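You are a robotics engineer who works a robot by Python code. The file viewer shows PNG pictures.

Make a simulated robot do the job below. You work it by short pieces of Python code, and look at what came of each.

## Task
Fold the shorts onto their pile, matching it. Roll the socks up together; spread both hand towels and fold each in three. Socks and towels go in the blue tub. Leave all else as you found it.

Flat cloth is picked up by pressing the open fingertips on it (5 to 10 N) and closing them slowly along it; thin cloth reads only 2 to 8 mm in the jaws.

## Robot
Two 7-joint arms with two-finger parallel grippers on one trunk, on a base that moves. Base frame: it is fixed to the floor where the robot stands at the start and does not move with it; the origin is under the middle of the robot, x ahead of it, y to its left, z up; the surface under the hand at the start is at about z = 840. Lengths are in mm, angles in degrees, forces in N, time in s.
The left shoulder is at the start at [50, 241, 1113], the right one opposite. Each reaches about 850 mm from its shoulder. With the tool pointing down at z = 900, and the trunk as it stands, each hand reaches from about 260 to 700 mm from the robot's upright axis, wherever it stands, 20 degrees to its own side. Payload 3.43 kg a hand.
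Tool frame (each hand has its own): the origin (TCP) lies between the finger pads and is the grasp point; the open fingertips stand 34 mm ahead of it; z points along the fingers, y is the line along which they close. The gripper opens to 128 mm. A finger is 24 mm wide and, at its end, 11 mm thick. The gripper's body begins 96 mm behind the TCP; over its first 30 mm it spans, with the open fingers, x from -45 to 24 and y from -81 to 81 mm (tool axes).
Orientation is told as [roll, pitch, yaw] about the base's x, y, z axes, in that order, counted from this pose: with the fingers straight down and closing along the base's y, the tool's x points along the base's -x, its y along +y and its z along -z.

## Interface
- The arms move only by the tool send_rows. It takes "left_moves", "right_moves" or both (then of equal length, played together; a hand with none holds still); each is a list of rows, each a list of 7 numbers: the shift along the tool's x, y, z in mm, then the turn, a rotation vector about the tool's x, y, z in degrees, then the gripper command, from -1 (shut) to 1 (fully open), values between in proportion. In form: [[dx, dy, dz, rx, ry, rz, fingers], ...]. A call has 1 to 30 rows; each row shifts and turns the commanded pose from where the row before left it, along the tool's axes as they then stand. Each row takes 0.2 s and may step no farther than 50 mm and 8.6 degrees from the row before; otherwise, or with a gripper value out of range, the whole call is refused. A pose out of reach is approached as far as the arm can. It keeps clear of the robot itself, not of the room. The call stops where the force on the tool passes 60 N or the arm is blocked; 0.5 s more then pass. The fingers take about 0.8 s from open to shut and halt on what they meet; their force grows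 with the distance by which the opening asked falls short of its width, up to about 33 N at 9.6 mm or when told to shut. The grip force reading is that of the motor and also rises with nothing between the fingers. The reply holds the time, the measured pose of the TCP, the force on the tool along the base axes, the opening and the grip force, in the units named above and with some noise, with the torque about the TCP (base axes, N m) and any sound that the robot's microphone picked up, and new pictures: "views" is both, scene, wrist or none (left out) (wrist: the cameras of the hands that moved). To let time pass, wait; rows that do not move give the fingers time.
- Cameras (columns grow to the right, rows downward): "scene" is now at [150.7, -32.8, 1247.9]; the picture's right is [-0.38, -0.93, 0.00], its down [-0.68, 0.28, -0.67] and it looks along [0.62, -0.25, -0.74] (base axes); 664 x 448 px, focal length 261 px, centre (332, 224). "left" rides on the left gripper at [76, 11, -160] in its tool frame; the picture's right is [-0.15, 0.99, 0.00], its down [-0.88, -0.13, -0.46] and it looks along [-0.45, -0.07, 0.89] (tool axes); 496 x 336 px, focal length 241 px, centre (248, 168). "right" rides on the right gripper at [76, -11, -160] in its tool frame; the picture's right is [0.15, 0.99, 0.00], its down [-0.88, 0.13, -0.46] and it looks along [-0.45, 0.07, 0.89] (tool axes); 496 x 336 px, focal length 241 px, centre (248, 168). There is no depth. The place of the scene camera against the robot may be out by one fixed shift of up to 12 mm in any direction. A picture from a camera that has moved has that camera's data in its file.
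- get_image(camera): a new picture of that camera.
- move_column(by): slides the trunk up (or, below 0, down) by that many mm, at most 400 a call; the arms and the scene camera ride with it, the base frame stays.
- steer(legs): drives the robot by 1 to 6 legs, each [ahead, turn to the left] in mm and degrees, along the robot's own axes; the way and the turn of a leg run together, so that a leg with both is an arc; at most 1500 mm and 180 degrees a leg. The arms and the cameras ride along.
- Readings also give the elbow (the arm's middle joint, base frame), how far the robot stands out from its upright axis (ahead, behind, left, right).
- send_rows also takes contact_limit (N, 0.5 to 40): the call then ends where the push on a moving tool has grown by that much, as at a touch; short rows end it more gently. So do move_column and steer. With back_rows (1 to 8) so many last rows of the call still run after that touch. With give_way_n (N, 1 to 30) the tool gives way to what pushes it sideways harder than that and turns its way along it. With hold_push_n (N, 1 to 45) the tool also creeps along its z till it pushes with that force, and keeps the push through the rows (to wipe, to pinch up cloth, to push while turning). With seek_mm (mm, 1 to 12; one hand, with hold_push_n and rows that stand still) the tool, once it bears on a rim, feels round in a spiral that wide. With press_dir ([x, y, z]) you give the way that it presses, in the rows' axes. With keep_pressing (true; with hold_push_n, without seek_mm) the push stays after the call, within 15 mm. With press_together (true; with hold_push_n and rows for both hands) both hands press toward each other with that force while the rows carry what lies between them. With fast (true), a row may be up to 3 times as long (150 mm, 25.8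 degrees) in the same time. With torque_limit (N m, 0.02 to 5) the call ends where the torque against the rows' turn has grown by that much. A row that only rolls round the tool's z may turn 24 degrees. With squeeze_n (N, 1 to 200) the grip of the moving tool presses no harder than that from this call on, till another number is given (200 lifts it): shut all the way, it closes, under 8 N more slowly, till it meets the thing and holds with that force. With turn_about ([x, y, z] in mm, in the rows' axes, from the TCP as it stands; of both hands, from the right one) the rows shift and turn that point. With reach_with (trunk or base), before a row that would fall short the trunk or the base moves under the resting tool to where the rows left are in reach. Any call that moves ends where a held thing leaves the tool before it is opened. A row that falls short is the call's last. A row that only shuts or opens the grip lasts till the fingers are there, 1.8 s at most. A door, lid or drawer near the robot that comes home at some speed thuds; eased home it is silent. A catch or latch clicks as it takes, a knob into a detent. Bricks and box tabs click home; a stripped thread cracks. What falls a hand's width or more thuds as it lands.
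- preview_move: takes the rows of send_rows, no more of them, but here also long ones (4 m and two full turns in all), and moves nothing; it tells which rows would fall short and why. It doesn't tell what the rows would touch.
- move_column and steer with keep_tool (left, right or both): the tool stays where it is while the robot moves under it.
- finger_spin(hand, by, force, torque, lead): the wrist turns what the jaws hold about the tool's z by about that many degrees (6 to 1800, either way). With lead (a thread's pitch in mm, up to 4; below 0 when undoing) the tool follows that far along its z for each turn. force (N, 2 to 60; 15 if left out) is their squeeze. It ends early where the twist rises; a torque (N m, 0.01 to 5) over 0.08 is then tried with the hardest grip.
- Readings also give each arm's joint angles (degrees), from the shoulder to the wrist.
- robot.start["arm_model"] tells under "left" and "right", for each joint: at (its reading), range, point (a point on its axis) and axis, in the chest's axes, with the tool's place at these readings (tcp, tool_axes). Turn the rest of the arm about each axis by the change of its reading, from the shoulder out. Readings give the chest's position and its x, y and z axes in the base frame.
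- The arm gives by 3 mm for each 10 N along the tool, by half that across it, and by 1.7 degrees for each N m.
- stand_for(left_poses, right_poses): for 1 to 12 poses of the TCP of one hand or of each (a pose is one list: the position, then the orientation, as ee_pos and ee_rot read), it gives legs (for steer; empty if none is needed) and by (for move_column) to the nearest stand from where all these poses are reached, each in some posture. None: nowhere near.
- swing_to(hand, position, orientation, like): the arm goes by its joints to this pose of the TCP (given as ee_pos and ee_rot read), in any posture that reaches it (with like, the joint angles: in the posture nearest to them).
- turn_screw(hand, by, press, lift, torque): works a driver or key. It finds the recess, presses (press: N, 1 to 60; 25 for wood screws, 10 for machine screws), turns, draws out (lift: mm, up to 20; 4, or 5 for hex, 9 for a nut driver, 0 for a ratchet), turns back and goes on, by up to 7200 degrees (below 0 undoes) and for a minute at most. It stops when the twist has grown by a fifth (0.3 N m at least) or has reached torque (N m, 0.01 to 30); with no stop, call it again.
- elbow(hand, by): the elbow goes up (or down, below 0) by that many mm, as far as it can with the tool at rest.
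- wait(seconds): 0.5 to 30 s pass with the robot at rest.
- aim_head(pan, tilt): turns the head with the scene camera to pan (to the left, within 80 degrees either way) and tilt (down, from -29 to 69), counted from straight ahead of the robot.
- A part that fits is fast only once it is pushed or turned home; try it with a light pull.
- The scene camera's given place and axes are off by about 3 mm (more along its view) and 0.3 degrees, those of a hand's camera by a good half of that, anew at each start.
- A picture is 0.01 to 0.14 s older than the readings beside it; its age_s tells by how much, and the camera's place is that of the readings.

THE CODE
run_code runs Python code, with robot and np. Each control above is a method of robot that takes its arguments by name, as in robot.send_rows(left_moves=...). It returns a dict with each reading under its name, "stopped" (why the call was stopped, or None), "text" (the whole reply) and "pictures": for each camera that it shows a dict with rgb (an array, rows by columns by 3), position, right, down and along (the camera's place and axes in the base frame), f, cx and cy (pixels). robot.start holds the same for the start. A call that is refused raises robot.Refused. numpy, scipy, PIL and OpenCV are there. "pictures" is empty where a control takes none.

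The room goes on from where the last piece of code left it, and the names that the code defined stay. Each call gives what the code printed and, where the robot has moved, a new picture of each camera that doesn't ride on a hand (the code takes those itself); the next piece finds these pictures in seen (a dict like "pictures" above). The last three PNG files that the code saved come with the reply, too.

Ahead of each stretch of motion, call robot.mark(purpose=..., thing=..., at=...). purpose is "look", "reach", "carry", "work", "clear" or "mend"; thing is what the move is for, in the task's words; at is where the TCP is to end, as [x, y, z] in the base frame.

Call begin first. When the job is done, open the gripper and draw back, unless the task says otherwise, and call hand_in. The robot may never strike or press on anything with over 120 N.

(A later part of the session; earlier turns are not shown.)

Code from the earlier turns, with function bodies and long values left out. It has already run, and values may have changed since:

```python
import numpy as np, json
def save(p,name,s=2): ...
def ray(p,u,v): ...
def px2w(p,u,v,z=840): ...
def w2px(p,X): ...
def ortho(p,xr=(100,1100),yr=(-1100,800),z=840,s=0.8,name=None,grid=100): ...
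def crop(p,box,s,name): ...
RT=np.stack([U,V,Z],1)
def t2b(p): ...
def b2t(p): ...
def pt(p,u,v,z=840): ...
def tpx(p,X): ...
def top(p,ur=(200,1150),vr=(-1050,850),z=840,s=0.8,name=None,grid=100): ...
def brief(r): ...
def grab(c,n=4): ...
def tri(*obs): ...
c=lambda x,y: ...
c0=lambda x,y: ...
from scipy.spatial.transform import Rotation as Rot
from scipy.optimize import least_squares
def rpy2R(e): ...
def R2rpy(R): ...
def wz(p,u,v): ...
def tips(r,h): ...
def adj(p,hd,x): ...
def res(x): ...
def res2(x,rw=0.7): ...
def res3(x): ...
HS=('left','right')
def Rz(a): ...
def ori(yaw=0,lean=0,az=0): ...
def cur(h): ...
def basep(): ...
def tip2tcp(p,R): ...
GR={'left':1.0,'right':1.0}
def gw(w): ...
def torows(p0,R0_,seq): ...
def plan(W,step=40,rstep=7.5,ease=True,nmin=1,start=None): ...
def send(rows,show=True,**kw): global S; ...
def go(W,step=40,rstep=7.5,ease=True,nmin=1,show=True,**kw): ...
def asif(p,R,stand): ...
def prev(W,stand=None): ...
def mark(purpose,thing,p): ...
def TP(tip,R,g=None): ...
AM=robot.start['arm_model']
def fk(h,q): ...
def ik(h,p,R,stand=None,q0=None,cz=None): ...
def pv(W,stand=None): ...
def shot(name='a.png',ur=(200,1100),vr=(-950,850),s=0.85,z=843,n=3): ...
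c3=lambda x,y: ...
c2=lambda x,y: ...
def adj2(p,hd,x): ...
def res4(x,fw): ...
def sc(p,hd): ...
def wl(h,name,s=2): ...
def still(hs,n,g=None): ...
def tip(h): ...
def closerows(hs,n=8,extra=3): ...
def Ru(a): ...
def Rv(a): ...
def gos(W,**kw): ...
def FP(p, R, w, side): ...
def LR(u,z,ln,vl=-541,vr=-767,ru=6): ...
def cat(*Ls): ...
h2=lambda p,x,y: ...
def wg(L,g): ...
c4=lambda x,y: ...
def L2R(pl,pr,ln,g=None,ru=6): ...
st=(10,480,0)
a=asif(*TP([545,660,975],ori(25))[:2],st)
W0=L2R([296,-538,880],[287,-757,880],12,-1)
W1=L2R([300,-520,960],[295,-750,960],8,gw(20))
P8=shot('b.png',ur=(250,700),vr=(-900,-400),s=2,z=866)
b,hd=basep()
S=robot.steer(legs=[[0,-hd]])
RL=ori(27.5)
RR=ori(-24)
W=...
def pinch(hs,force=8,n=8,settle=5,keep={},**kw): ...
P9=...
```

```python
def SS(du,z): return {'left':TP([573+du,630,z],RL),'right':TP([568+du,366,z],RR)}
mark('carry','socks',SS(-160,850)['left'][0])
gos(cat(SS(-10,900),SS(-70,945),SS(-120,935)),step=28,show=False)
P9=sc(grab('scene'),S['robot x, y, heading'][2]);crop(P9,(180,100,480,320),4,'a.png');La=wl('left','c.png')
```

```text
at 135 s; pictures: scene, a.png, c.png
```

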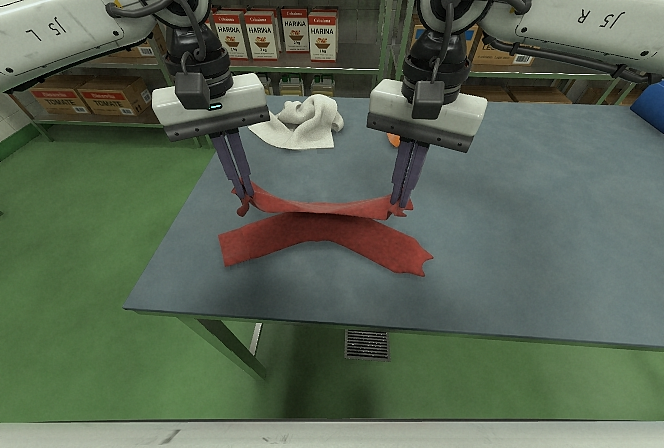

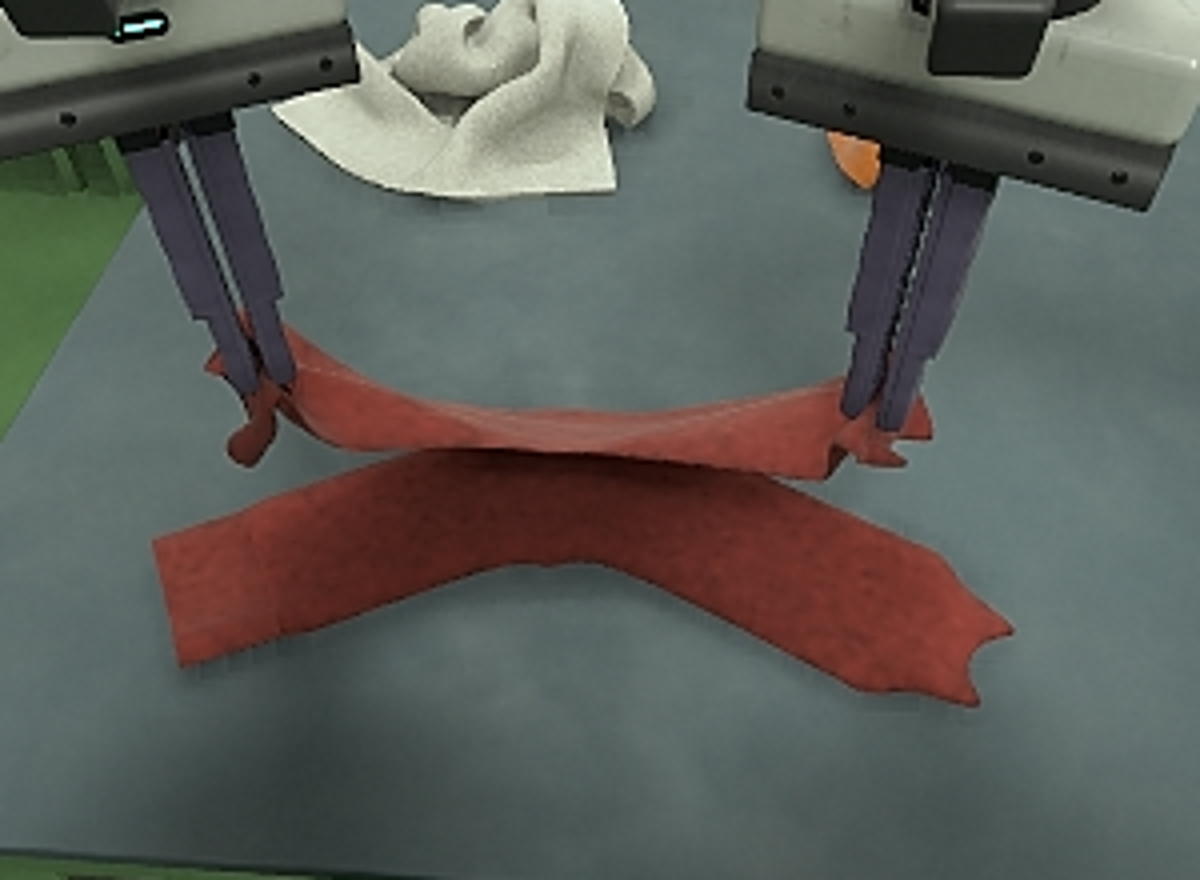

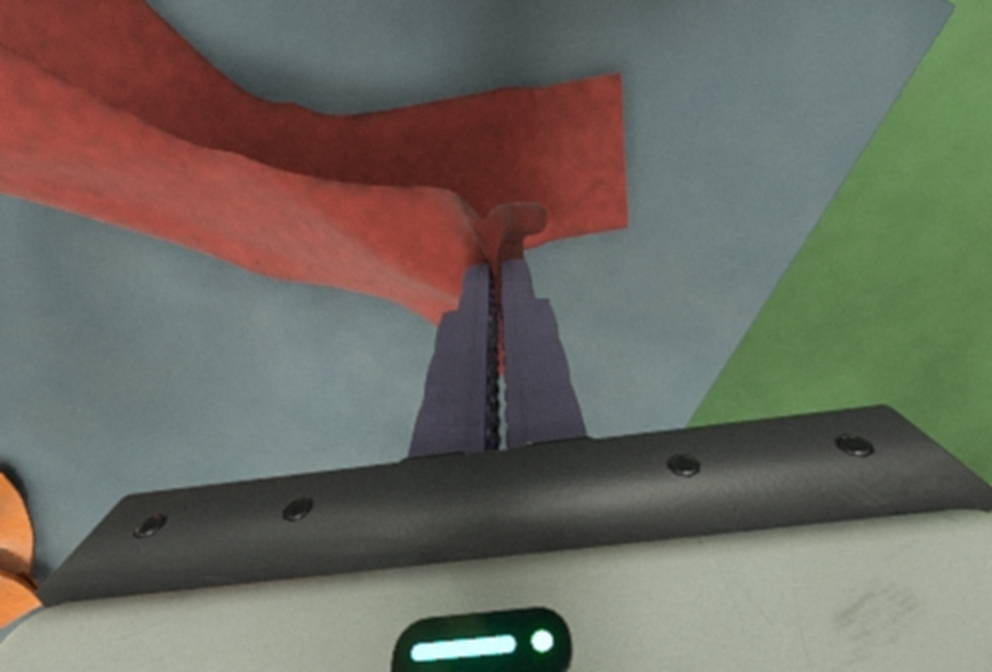

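```python
gos(cat(SS(-140,893),SS(-158,849)),step=20,show=False)
yL=RL[:,1];yR=RR[:,1]
tl=np.array([415,630,849.]);tr=np.array([410,366,849.])
W={'left':[TP(tl+yL*20,RL,gw(48)),TP(tl+yL*21,RL,gw(50))],'right':[TP(tr-yR*20,RR,gw(46)),TP(tr-yR*25+[0,0,45],RR,gw(46))]}
mark('clear','socks',W['right'][-1][0])
gos(W,step=10)
La=wl('left','a.png');Ra=wl('right','c.png')
P9=shot('b.png',ur=(250,650),vr=(200,800),s=2,z=845)
```

```text
t 138.4 stopped None
left [406.  648.7 882.8] [0.3, 0.2, 8.7] F [2.3, -2.4, -0.7] w 48.1 gf 0.0 q [89.5, 43.1, -88.4, 108.4, -89.7, 91.6, -91.4] elb [ 245.  901. 1112.]
right [399.7 343.5 928.1] [0.1, -0.2, -42.9] F [0.4, -1.0, -1.0] w 45.5 gf 0.1 q [100.3, 37.3, -92.5, 112.2, -81.1, 90.4, -77.0] elb [ 322.   53. 1159.]
base [-12. 439.] 4.3 chest z 1113.1
  >> left joints allow a turn about the tool's z of: [80.0, -260.0]
  >> right joints allow a turn about the tool's z of: [250.0, -90.0]
  >> stops so far: 1
at 138 s; pictures: scene, a.png, c.png, b.png
```

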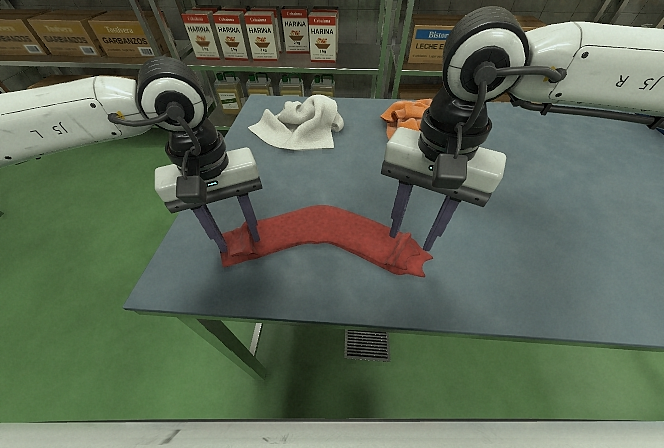

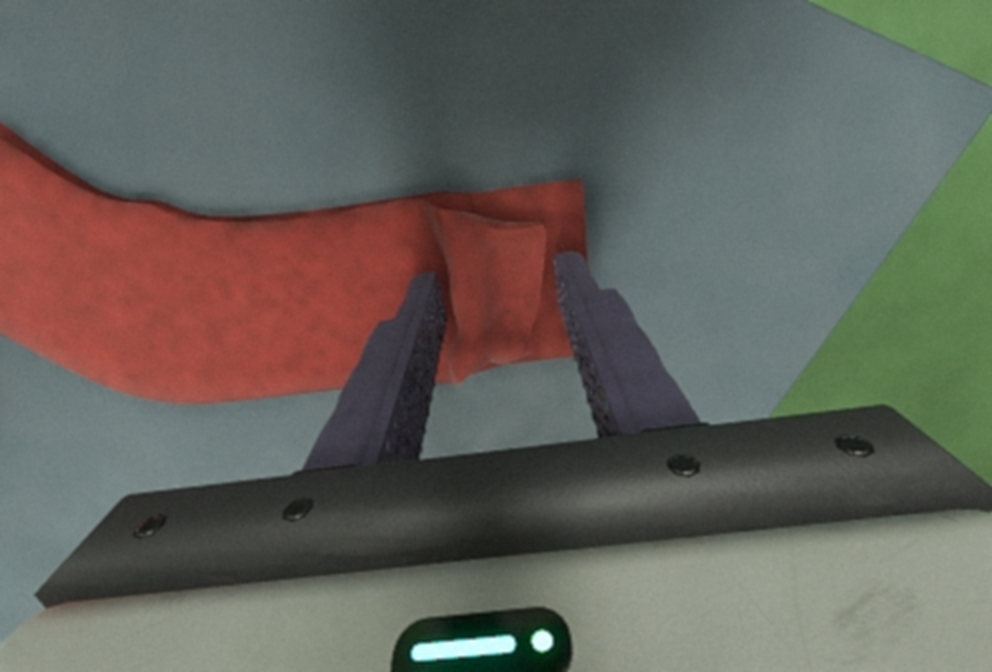

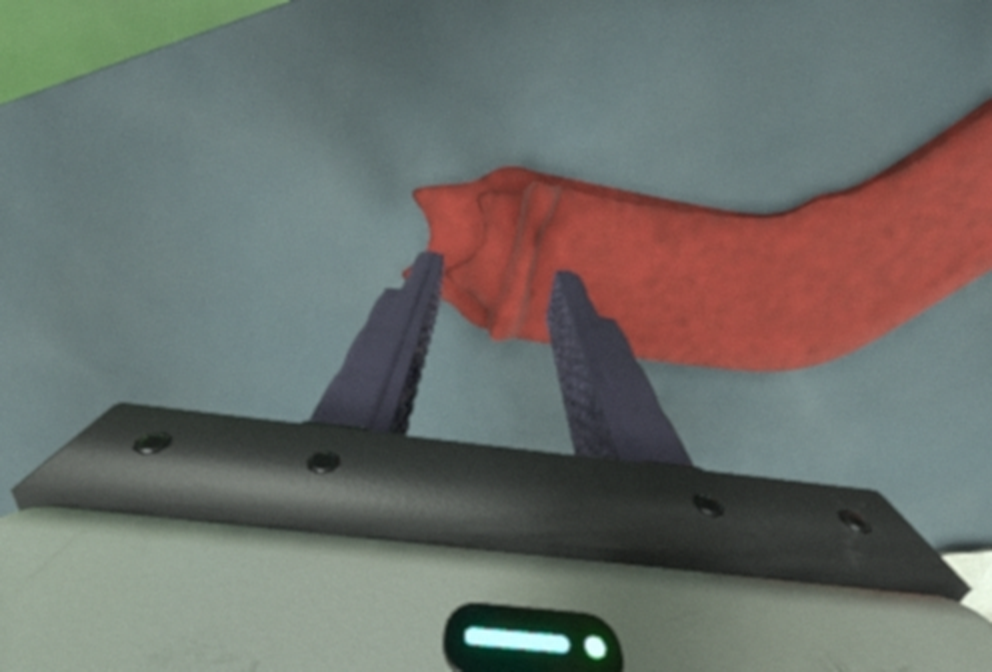

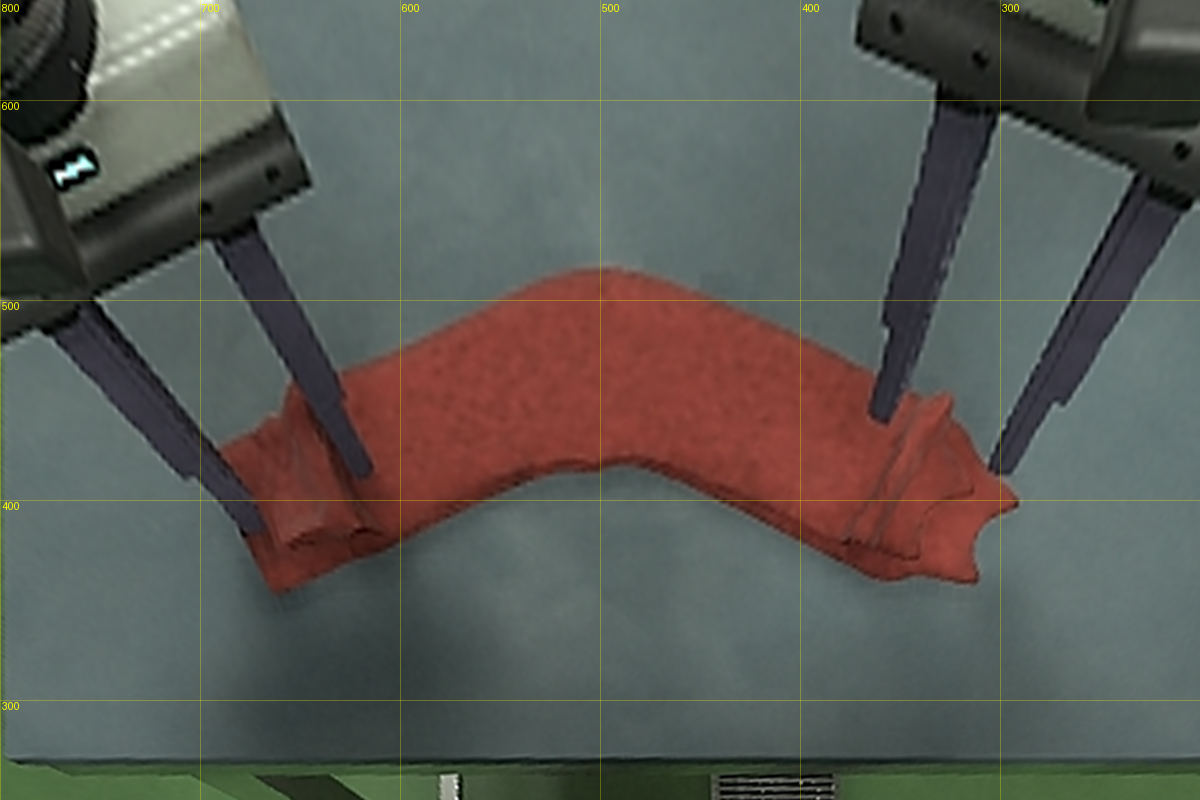

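```python
def ch2t(p,R,cz=None):
    b,hd=basep();M=Rz(hd); return b+M@p+[0,0,cz or S['chest position'][2]],M@R
q=np.array([100,40,-90,100,0,0,0.])
for d5,d7 in[(0,0),(150,0),(150,150),(-150,-150)]:
    qq=q.copy();qq[4]+=d5;qq[6]+=d7;p,R,pp=fk('right',qq);print(p.round(1),R[:,2].round(3),R[:,0].round(2))
def mandrel(tipt,az,el,q0=(120,50,-100,100),cz=None):
    a=np.array([np.cos(np.radians(az))*np.cos(np.radians(el)),np.sin(np.radians(az))*np.cos(np.radians(el)),np.sin(np.radians(el))])
    def f(x):
        p,R=ch2t(*fk('right',np.r_[x,0,0,0])[:2],cz); return np.r_[p+34*R[:,2]-tipt,300*(R[:,2]-a)]
    lo,hi=np.array(AM['right']['range'][:4]).T
    s=least_squares(f,q0,bounds=(lo,hi)); p,R=ch2t(*fk('right',np.r_[s.x,0,0,0])[:2],cz)
    z=R[:,2]; return s.x.round(1),(p+34*z).round(),round(np.degrees(np.arctan2(z[1],z[0]))),round(np.degrees(np.arcsin(z[2]))),fk('right',np.r_[s.x,0,0,0])[2][3].round()
for t in[(520,330,1010),(540,380,1010),(500,420,1010),(560,420,1040)]:
    for az in(40,50,60): print(t,az,mandrel(np.array(t),az,-22))
```

```text
[577.6  29.1  93. ] [0.492 0.866 0.087] [ 0.85 -0.5   0.15]
[577.4  29.2  93. ] [0.492 0.866 0.087] [-0.65  0.43 -0.62]
[577.4  29.2  93.1] [0.492 0.866 0.087] [ 0.28 -0.25  0.93]
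[577.5  29.1  93.1] [0.492 0.866 0.087] [ 0.58 -0.25 -0.78]
(520, 330, 1010) 40 (array([ 135.6,   69.1, -147. ,  122.6]), array([ 541.,  320., 1004.]), 49, -19, array([ 147., -527.,   75.]))
(520, 330, 1010) 50 (array([ 135.9,   67.7, -147. ,  124.1]), array([ 529.,  335., 1004.]), 51, -20, array([ 151., -524.,   80.]))
(520, 330, 1010) 60 (array([ 136.1,   66.3, -147. ,  125.5]), array([ 515.,  350., 1002.]), 54, -20, array([ 155., -521.,   86.]))
(540, 380, 1010) 40 (array([ 138.4,   54.1, -147. ,  118. ]), array([ 559.,  362., 1019.]), 51, -24, array([ 189., -486.,  132.]))
(540, 380, 1010) 50 (array([ 135. ,   56.4, -143.8,  119.6]), array([ 545.,  373., 1014.]), 53, -23, array([ 190., -493.,  117.]))
(540, 380, 1010) 60 (array([ 128.5,   58. , -138.1,  120.2]), array([ 534.,  389., 1006.]), 56, -21, array([ 197., -497.,   98.]))
(500, 420, 1010) 40 (array([ 141.5,   49.4, -147. ,  121.3]), array([ 528.,  398., 1026.]), 55, -26, array([ 194., -469.,  154.]))
(500, 420, 1010) 50 (array([ 138.6,   52.8, -144.7,  123.4]), array([ 512.,  403., 1020.]), 58, -24, array([ 192., -481.,  136.]))
(500, 420, 1010) 60 (array([ 130.2,   55.6, -138. ,  123.6]), array([ 501.,  418., 1011.]), 61, -22, array([ 202., -489.,  109.]))
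(560, 420, 1040) 40 (array([ 143.2,   39.3, -147. ,  112.8]), array([ 578.,  407., 1055.]), 49, -27, array([ 211., -429.,  188.]))
(560, 420, 1040) 50 (array([ 136.1,   45.9, -140.9,  114.1]), array([ 566.,  413., 1045.]), 53, -23, array([ 217., -455.,  151.]))
(560, 420, 1040) 60 (array([ 129. ,   49.4, -134.6,  115. ]), array([ 554.,  426., 1036.]), 57, -21, array([ 224., -467.,  123.]))
at 138 s; pictures: none, as the robot has not moved
```

```python
for t,az,el in[((535,410,1020),57,-20),((535,410,1020),60,-12),((545,380,1010),56,-18)]:
    m=mandrel(np.array(t),az,el);print(m)
    for s in range(-330,-130,20):
        p,R=ch2t(*fk('right',np.r_[m[0],s/2,0,s/2])[:2]); print('  ',s,'y elev',round(np.degrees(np.arcsin(R[2,1]))),'x up',R[2,0].round(2),end=';')
    print()
def aori(az,el,roll=0):
    "tool z along (az,el); roll 0: tool y level, camera up"
    z=np.array([np.cos(np.radians(az))*np.cos(np.radians(el)),np.sin(np.radians(az))*np.cos(np.radians(el)),np.sin(np.radians(el))])
    y=np.array([-np.sin(np.radians(az)),np.cos(np.radians(az)),0])*-1; x=np.cross(y,z)
    if x[2]<0: x,y=-x,-y
    return np.stack([x,y,z],1)@Rz(roll)
az=57;a=np.array([np.cos(np.radians(az)),np.sin(np.radians(az)),0]);n=np.array([-a[1],a[0],0])
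def Rax(ax,d): return Rot.from_rotvec(np.asarray(ax)*np.radians(d)).as_matrix()
for side in(45,60,75):
  for fw in(0,20):
    R=Rax(n,-fw)@Rax(a,-side)@ori(az); tp=TP([525,395,1385],R); print(side,fw,R[:,2].round(2),ik('left',tp[0],tp[1]),pv({'left':[TP([450,560,1100],ori(40)),tp]})[:150])
```

```text
(array([ 126.5,   55.8, -134.3,  118.9]), array([ 536.,  409., 1021.]), 58, -20, array([ 208., -490.,  100.]))
   -330 y elev -63 x up -0.29;   -310 y elev -48 x up -0.58;   -290 y elev -30 x up -0.8;   -270 y elev -11 x up -0.92;   -250 y elev 8 x up -0.93;   -230 y elev 26 x up -0.83;   -210 y elev 44 x up -0.63;   -190 y elev 61 x up -0.35;   -170 y elev 70 x up -0.03;   -150 y elev 63 x up 0.29;
(array([ 102.2,   63.5, -111.7,  119.1]), array([ 533.,  413., 1020.]), 59, -12, array([ 203., -510.,   25.]))
   -330 y elev -57 x up -0.5;   -310 y elev -39 x up -0.75;   -290 y elev -19 x up -0.92;   -270 y elev 0 x up -0.98;   -250 y elev 20 x up -0.92;   -230 y elev 39 x up -0.74;   -210 y elev 58 x up -0.48;   -190 y elev 75 x up -0.16;   -170 y elev 74 x up 0.18;   -150 y elev 57 x up 0.5;
(array([ 120.7,   62.1, -130.8,  119. ]), array([ 544.,  382., 1010.]), 55, -18, array([ 193., -508.,   70.]))
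   -330 y elev -60 x up -0.38;   -310 y elev -43 x up -0.66;   -290 y elev -25 x up -0.85;   -270 y elev -6 x up -0.95;   -250 y elev 13 x up -0.92;   -230 y elev 32 x up -0.79;   -210 y elev 50 x up -0.56;   -190 y elev 66 x up -0.26;   -170 y elev 72 x up 0.06;   -150 y elev 60 x up 0.38;
45 0 [ 0.59 -0.39 -0.71] (array([141., -10., -72.,  23., -79.,  93., -82.]), 0.1, array([236., 170., 238.])) every row is in reach
45 20 [ 0.72 -0.18 -0.66] (array([143., -11., -76.,  32., -88.,  93., -86.]), 0.1, array([228., 165., 243.])) every row is in reach
60 0 [ 0.73 -0.47 -0.5 ] (array([131.,   9., -67.,  65., -91.,  78., -60.]), 0.0, array([278., 273., 209.])) every row is in reach
60 20 [ 0.82 -0.33 -0.47] (array([134.,   7., -70.,  68., -99.,  81., -69.]), 0.0, array([268., 258., 221.])) every row is in reach
75 0 [ 0.81 -0.53 -0.26] (array([ 121.,   17.,  -62.,   87., -110.,   70.,  -46.]), 0.0, array([304., 315., 163.])) every row is in reach
75 20 [ 0.86 -0.45 -0.24] (array([ 124.,   16.,  -65.,   88., -114.,   72.,  -60.]), 0.0, array([298., 308., 175.])) every row is in reach
at 138 s; pictures: scene
```

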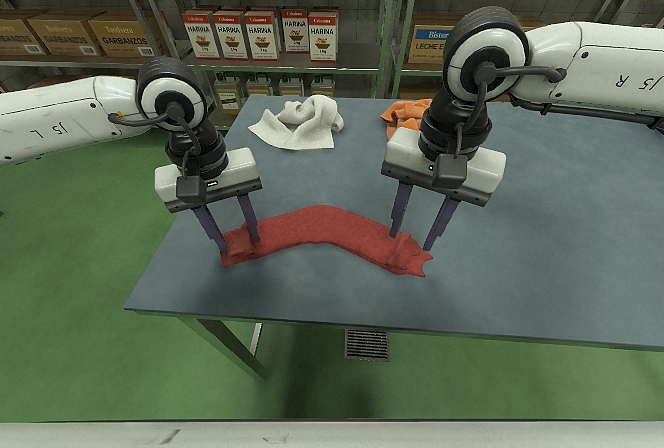

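```python
QM=np.array([126.5,55.8,-134.3,118.9]); qs=np.r_[QM,-130,0,-130]
def bodypts(p,R):
    L=[[x,y,-96] for x in(-45,24) for y in(-100,100)]+[[100,0,-150],[100,0,-190],[0,40,34],[0,-40,34]]
    return np.array([p+R@np.array(v,float) for v in L])
q0=np.array(S['right_joint angles'])
for t in np.linspace(0,1,6):
    p,R=ch2t(*fk('right',q0+(qs-q0)*t)[:2]); print(p.round(),bodypts(p,R)[:,2].min().round())
mark('reach','socks',cur('left')[0]-[0,0,5])
pinch(['left'],8,7,keep={'left':-1})
La=wl('left','a.png')
def swingq(h,q):
    global S
    p,R=ch2t(*fk(h,q)[:2]); S=robot.swing_to(hand=h,position=[float(x) for x in t2b(p)],orientation=[float(x) for x in R2rpy(RT@R)],like=[float(x) for x in q]); brief(S)
mark('reach','socks',ch2t(*fk('right',qs)[:2])[0])
swingq('right',qs)
```

```text
[399. 340. 928.] 894.0
[459. 355. 927.] 885.0
[509. 365. 944.] 902.0
[538. 372. 973.] 937.0
[ 542.  378. 1005.] 980.0
[ 519.  382. 1032.] 989.0
pressed [('left', array([406.2, 648.4, 843.8]), [0.3, 1.5, 7.7])]
t 142.5 stopped None
left [416.3 628.7 877.8] [-0.1, 0.0, 8.5] F [-0.9, 4.1, 8.7] w 8.8 gf 6.8 q [88.8, 39.2, -88.4, 105.6, -90.7, 91.0, -90.5] elb [ 260.  885. 1108.]
right [398.7 343.4 928.2] [0.1, -0.2, -42.9] F [0.2, -1.1, -0.7] w 45.5 gf 0.0 q [100.3, 37.3, -92.5, 112.3, -81.1, 90.4, -76.9] elb [ 322.   53. 1159.]
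base [-12. 439.] 4.3 chest z 1113.1
  >> left joints allow a turn about the tool's z of: [80.0, -260.0]
  >> stops so far: 1
[array([416.3, 628.6, 843.8])]
t 145.8 stopped None
left [416.4 628.5 877.8] [-0.1, 0.0, 8.5] F [0.1, 3.6, 8.6] w 8.8 gf 7.3 q [88.9, 39.2, -88.3, 105.6, -90.6, 91.0, -90.5] elb [ 260.  885. 1108.]
right [ 519.1  381.9 1031.1] [-4.6, -69.9, 43.4] F [1.7, 0.0, 0.2] w 45.5 gf 0.0 q [127.2, 55.8, -135.3, 118.8, -116.8, -0.7, -143.0] elb [ 230.  -30. 1213.]
base [-12. 439.] 4.3 chest z 1112.1
  >> stops so far: 1
at 146 s; pictures: scene, a.png
```

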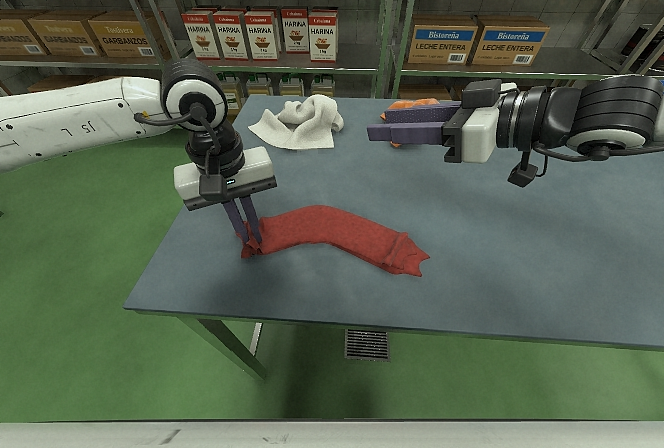

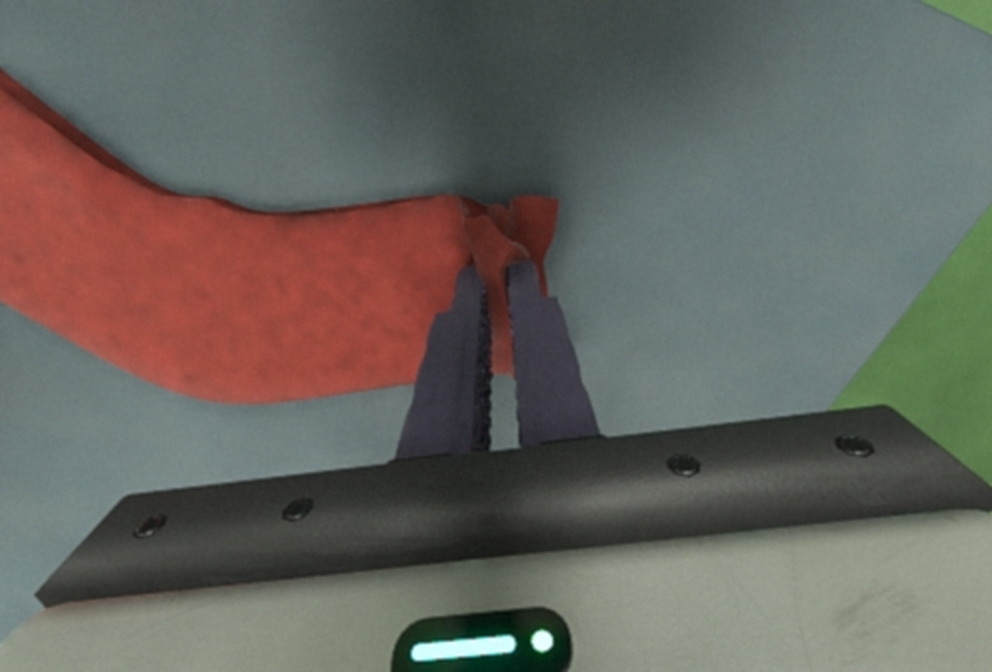

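```python
print(robot.preview_move(right_moves=[[0,0,0,0,0,20,GR['right']]]*29)['text'])
pm,Rm=cur('right'); AZ=np.degrees(np.arctan2(Rm[1,2],Rm[0,2])); print(AZ,tip('right'))
a=np.array([np.cos(np.radians(AZ)),np.sin(np.radians(AZ)),0]);n=np.array([-a[1],a[0],0])
RH=Rax(n,-20)@Rax(a,-60)@ori(AZ)
tm=tip('right')
W={'left':[TP([420,615,900],RL,-1),TP([470,570,1100],Rax(a,-20)@ori(40)),TP(tm+a*70+n*15+[0,0,345],RH)]}
print(W['left'][-1][0],pv(W))
```

```text
every row is in reach
57.30306999398363 [ 536.38740296  408.75281967 1019.45320735]
[ 533.65807052  486.77650385 1380.42798191] every row is in reach
at 146 s; pictures: scene
```

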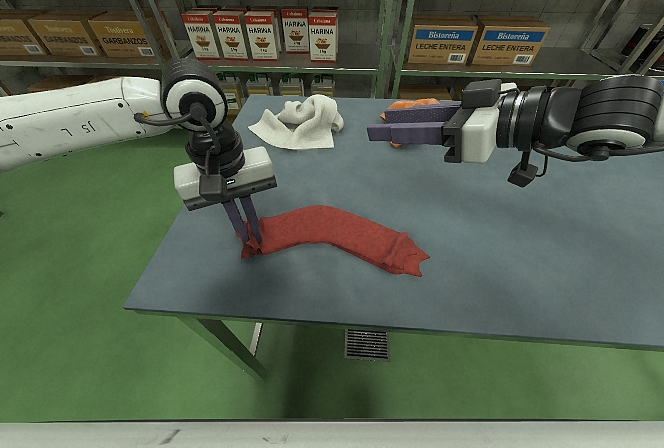

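```python
send({'left':[[0,0,0,0,0,0,-1]]},show=False); print(S['left_grip_width'],S['left_grasp_force'])
W={'left':[TP([420,615,900],RL,-1),TP([475,575,1100],Rax(a,-20)@ori(40)),TP(tm+a*75+n*5+[0,0,325],RH)],'right':[(pm,Rm,gw(60)),(pm,Rm,gw(72)),(pm,Rm,gw(72))]}
mark('carry','socks',W['left'][-1][0])
gos(W,step=36)
S=robot.aim_head(pan=0,tilt=28)
P9=sc(grab('scene'),S['robot x, y, heading'][2]);save(P9,'a.png');La=wl('left','b.png');Ra=wl('right','c.png')
```

```text
8.8 6.6
t 150.7 stopped None
left [ 545.6  483.7 1354.9] [-59.9, -20.1, 38.5] F [2.5, -0.1, -2.3] w 8.3 gf 5.3 q [123.7, 17.7, -67.8, 77.1, -103.4, 79.1, -73.3] elb [ 260.  781. 1285.]
right [ 518.8  381.8 1031.4] [-4.6, -70.0, 43.4] F [1.8, -0.3, -0.4] w 72.8 gf 0.1 q [127.5, 56.0, -135.4, 119.0, -116.8, -0.6, -143.0] elb [ 229.  -31. 1213.]
base [-12. 439.] 4.3 chest z 1111.5
  >> left joints allow a turn about the tool's z of: [100.0, -270.0]
  >> right joints allow a turn about the tool's z of: [360.0, -70.0]
  >> stops so far: 1
at 154 s; pictures: scene, a.png, b.png, c.png
```

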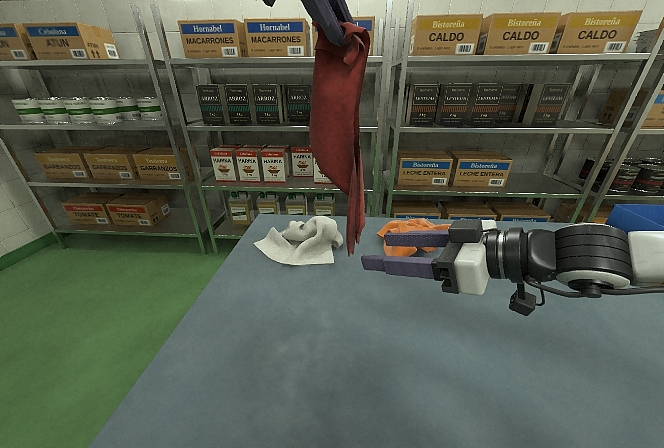

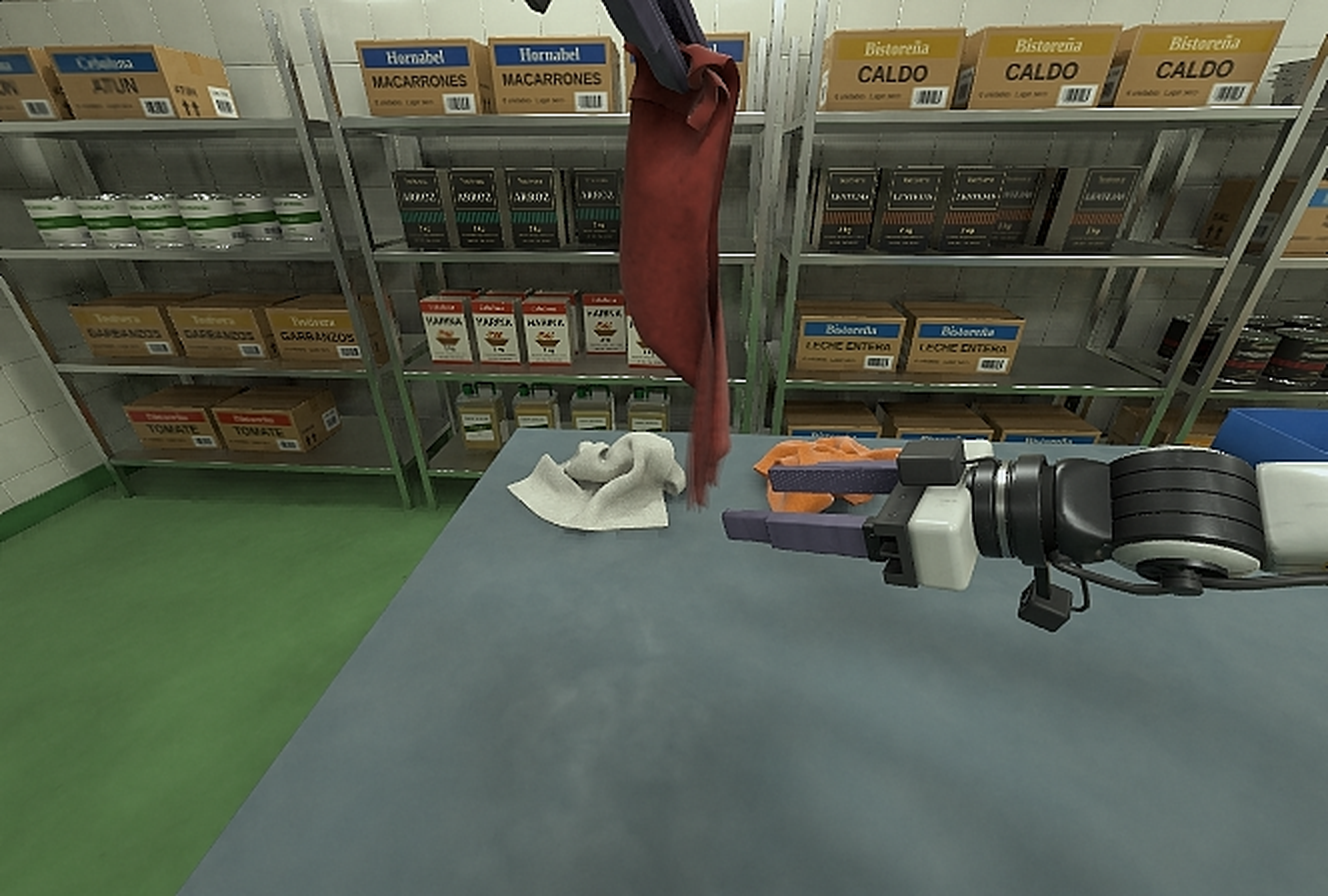

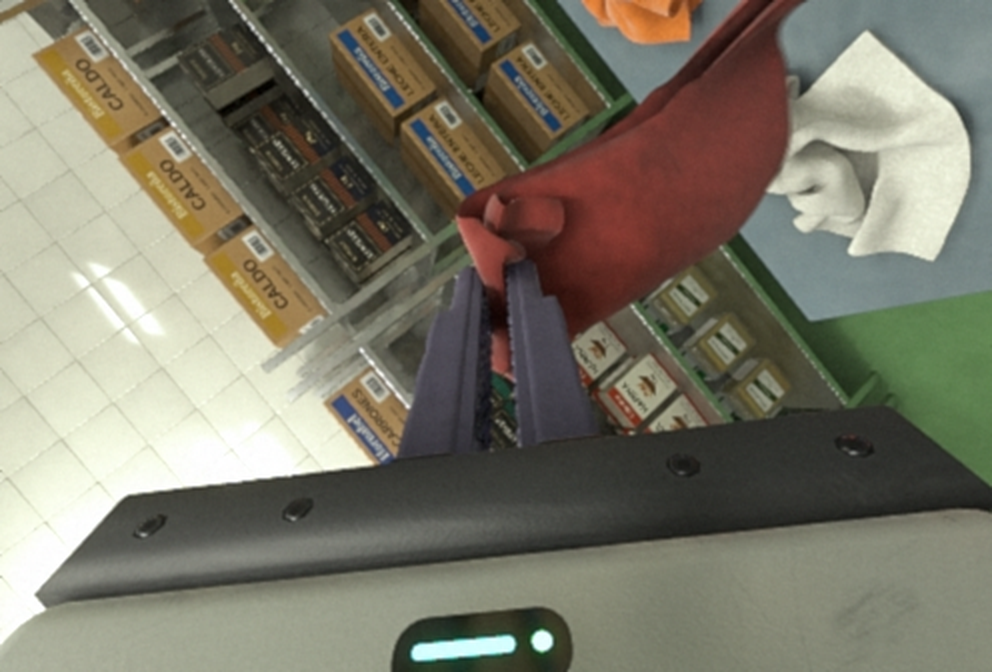

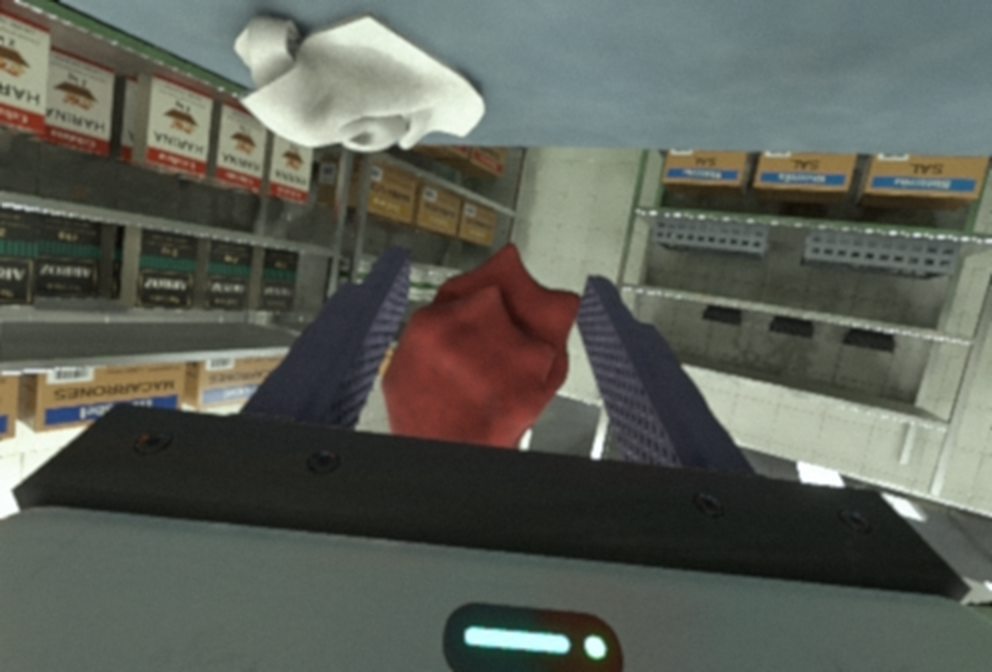

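```python
S=robot.wait(seconds=2); brief(S)
def g1(c):
    p=robot.get_image(camera=c)['pictures'][c]
    return sc(p,S['robot x, y, heading'][2]) if c=='scene' else p
P9=g1('scene');crop(P9,(250,0,470,300),4,'a.png');La=g1('left');save(La,'b.png');Ra=g1('right');save(Ra,'c.png')
```

```text
t 155.5 stopped None
left [ 545.7  483.9 1354.9] [-59.8, -20.1, 38.5] F [2.5, 0.1, -2.3] w 8.3 gf 5.3 q [123.7, 17.7, -67.8, 77.1, -103.4, 79.1, -73.3] elb [ 260.  781. 1285.]
right [ 518.8  381.8 1031.3] [-4.5, -69.9, 43.4] F [1.6, -0.3, -0.5] w 72.8 gf 0.2 q [127.5, 56.0, -135.4, 119.0, -116.8, -0.6, -143.0] elb [ 229.  -31. 1213.]
base [-12. 439.] 4.3 chest z 1111.5
  >> stops so far: 1
at 156 s; pictures: scene, a.png, b.png, c.png
```

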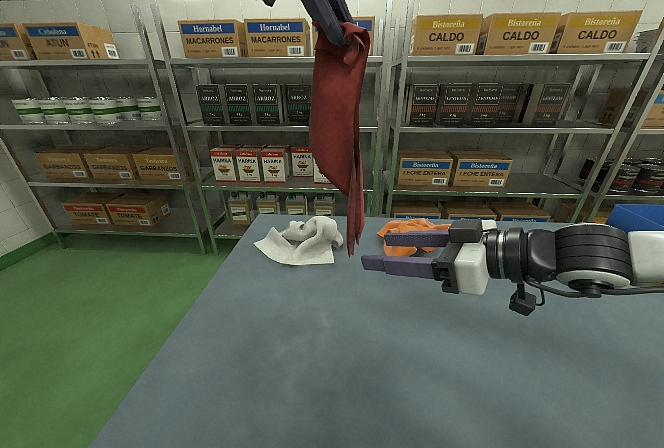

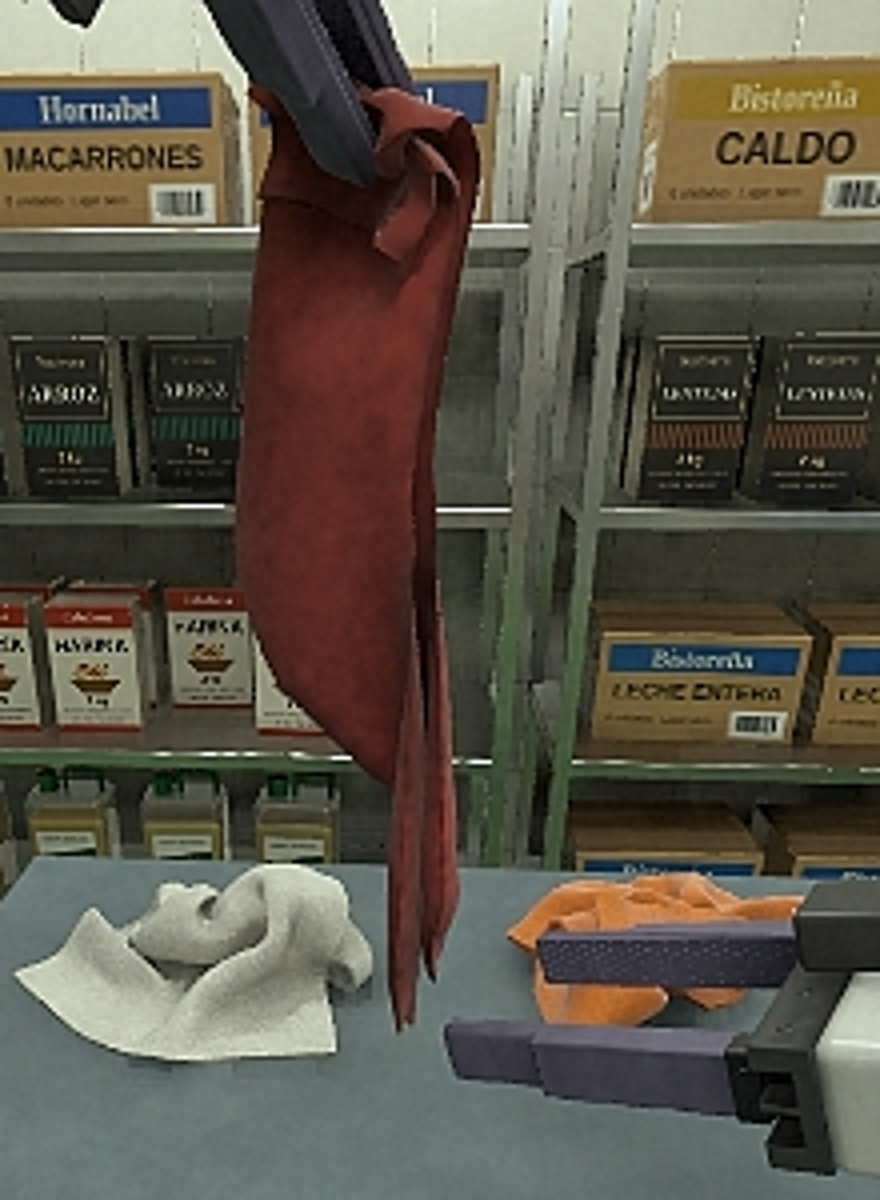

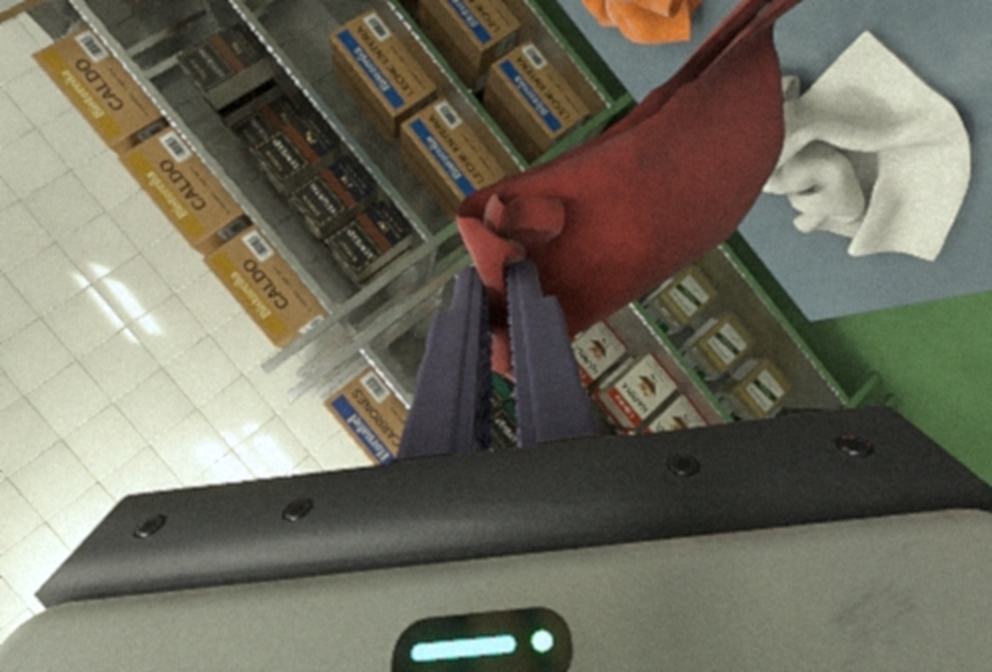

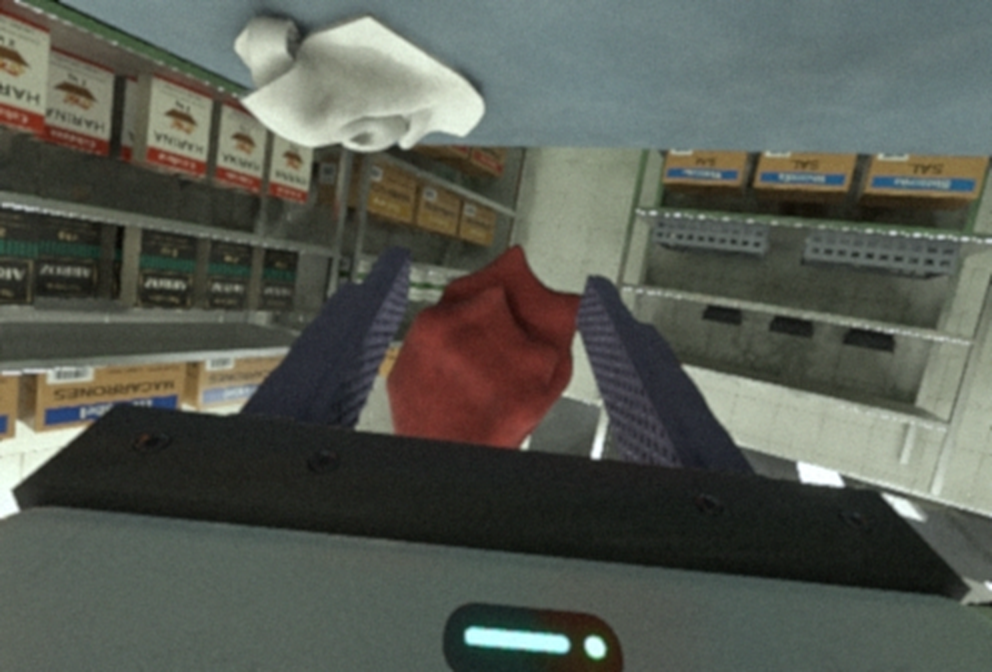

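```python
cs=lambda x,y:(P9,250+x/4,y/4)
print('A spike near',tri(cs(400,1033),h2(Ra,582,296)),'A spike far',tri(cs(411,1025),h2(Ra,519,245)))
print('B spike',tri(cs(433,983),h2(Ra,555,352)),tri(cs(440,960),h2(Ra,501,286)))
print('far edge',tri(cs(457,895),h2(Ra,388,385)))
print('heel',tri(cs(238,520),h2(La,770,185)),'tm',tm,tip('left'))
for d in(20,30,40):
    R=Rz(d)@RH; tp=TP([520,430,1325],R); print(d,ik('left',tp[0],tp[1]),pv({'left':[tp]})[:150])
```

```text
A spike near (array([ 512.5,  451. , 1014.8]), [0.4, 0.4]) A spike far (array([547.5, 445.5, 994.6]), [0.9, 0.9])
B spike (array([ 514.8,  437.7, 1041.1]), [2.0, 2.0]) (array([ 552.1,  435.1, 1021.1]), [5.1, 5.1])
far edge (array([ 581. ,  417.2, 1060.9]), [16.7, 16.7])
heel (array([ 553.2,  515.7, 1215. ]), [2.1, 2.1]) tm [ 536.38740296  408.75281967 1019.45320735] [ 573.58159453  472.93893458 1338.83897322]
20 (array([ 133.,    5.,  -74.,   79., -110.,   95.,  -45.]), 0.0, array([274., 248., 215.])) every row is in reach
30 (array([ 135.,   -2.,  -77.,   71., -111.,  101.,  -40.]), 0.0, array([264., 209., 223.])) every row is in reach
40 (array([ 137.,  -10.,  -80.,   61., -113.,  106.,  -38.]), 0.0, array([252., 166., 224.])) every row is in reach
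at 156 s; pictures: scene
```

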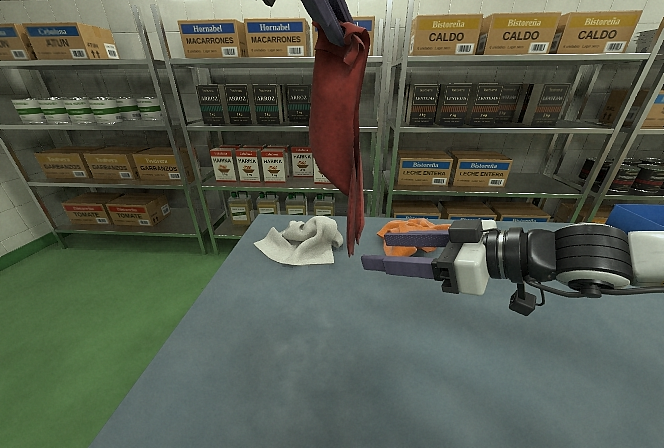

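```python
RH2=Rz(40)@RH
W={'left':[TP([562,488,1315],RH2),TP([527,434,1311],RH2)],'right':[(pm,Rm,gw(92)),(pm,Rm,gw(92))]}
mark('carry','socks',W['left'][-1][0])
gos(W,step=14,rstep=6)
S=robot.wait(seconds=1)
P9=g1('scene');crop(P9,(250,0,470,300),4,'a.png');La=g1('left');save(La,'b.png');Ra=g1('right');save(Ra,'c.png')
```

```text
t 158.9 stopped None
left [ 497.6  424.2 1326.8] [-60.1, -19.9, 78.5] F [3.2, 1.3, -2.4] w 8.3 gf 5.2 q [138.1, -9.2, -84.4, 63.3, -109.1, 102.8, -34.7] elb [ 225.  632. 1339.]
right [ 519.   381.8 1031.2] [-4.5, -69.9, 43.4] F [1.5, -0.8, -0.7] w 93.1 gf 0.2 q [127.3, 56.0, -135.2, 119.0, -116.8, -0.5, -143.0] elb [ 229.  -31. 1213.]
base [-12. 439.] 4.3 chest z 1111.8
  >> left joints allow a turn about the tool's z of: [130.0, -210.0]
  >> right joints allow a turn about the tool's z of: [360.0, -70.0]
  >> stops so far: 1
at 161 s; pictures: scene, a.png, b.png, c.png
```

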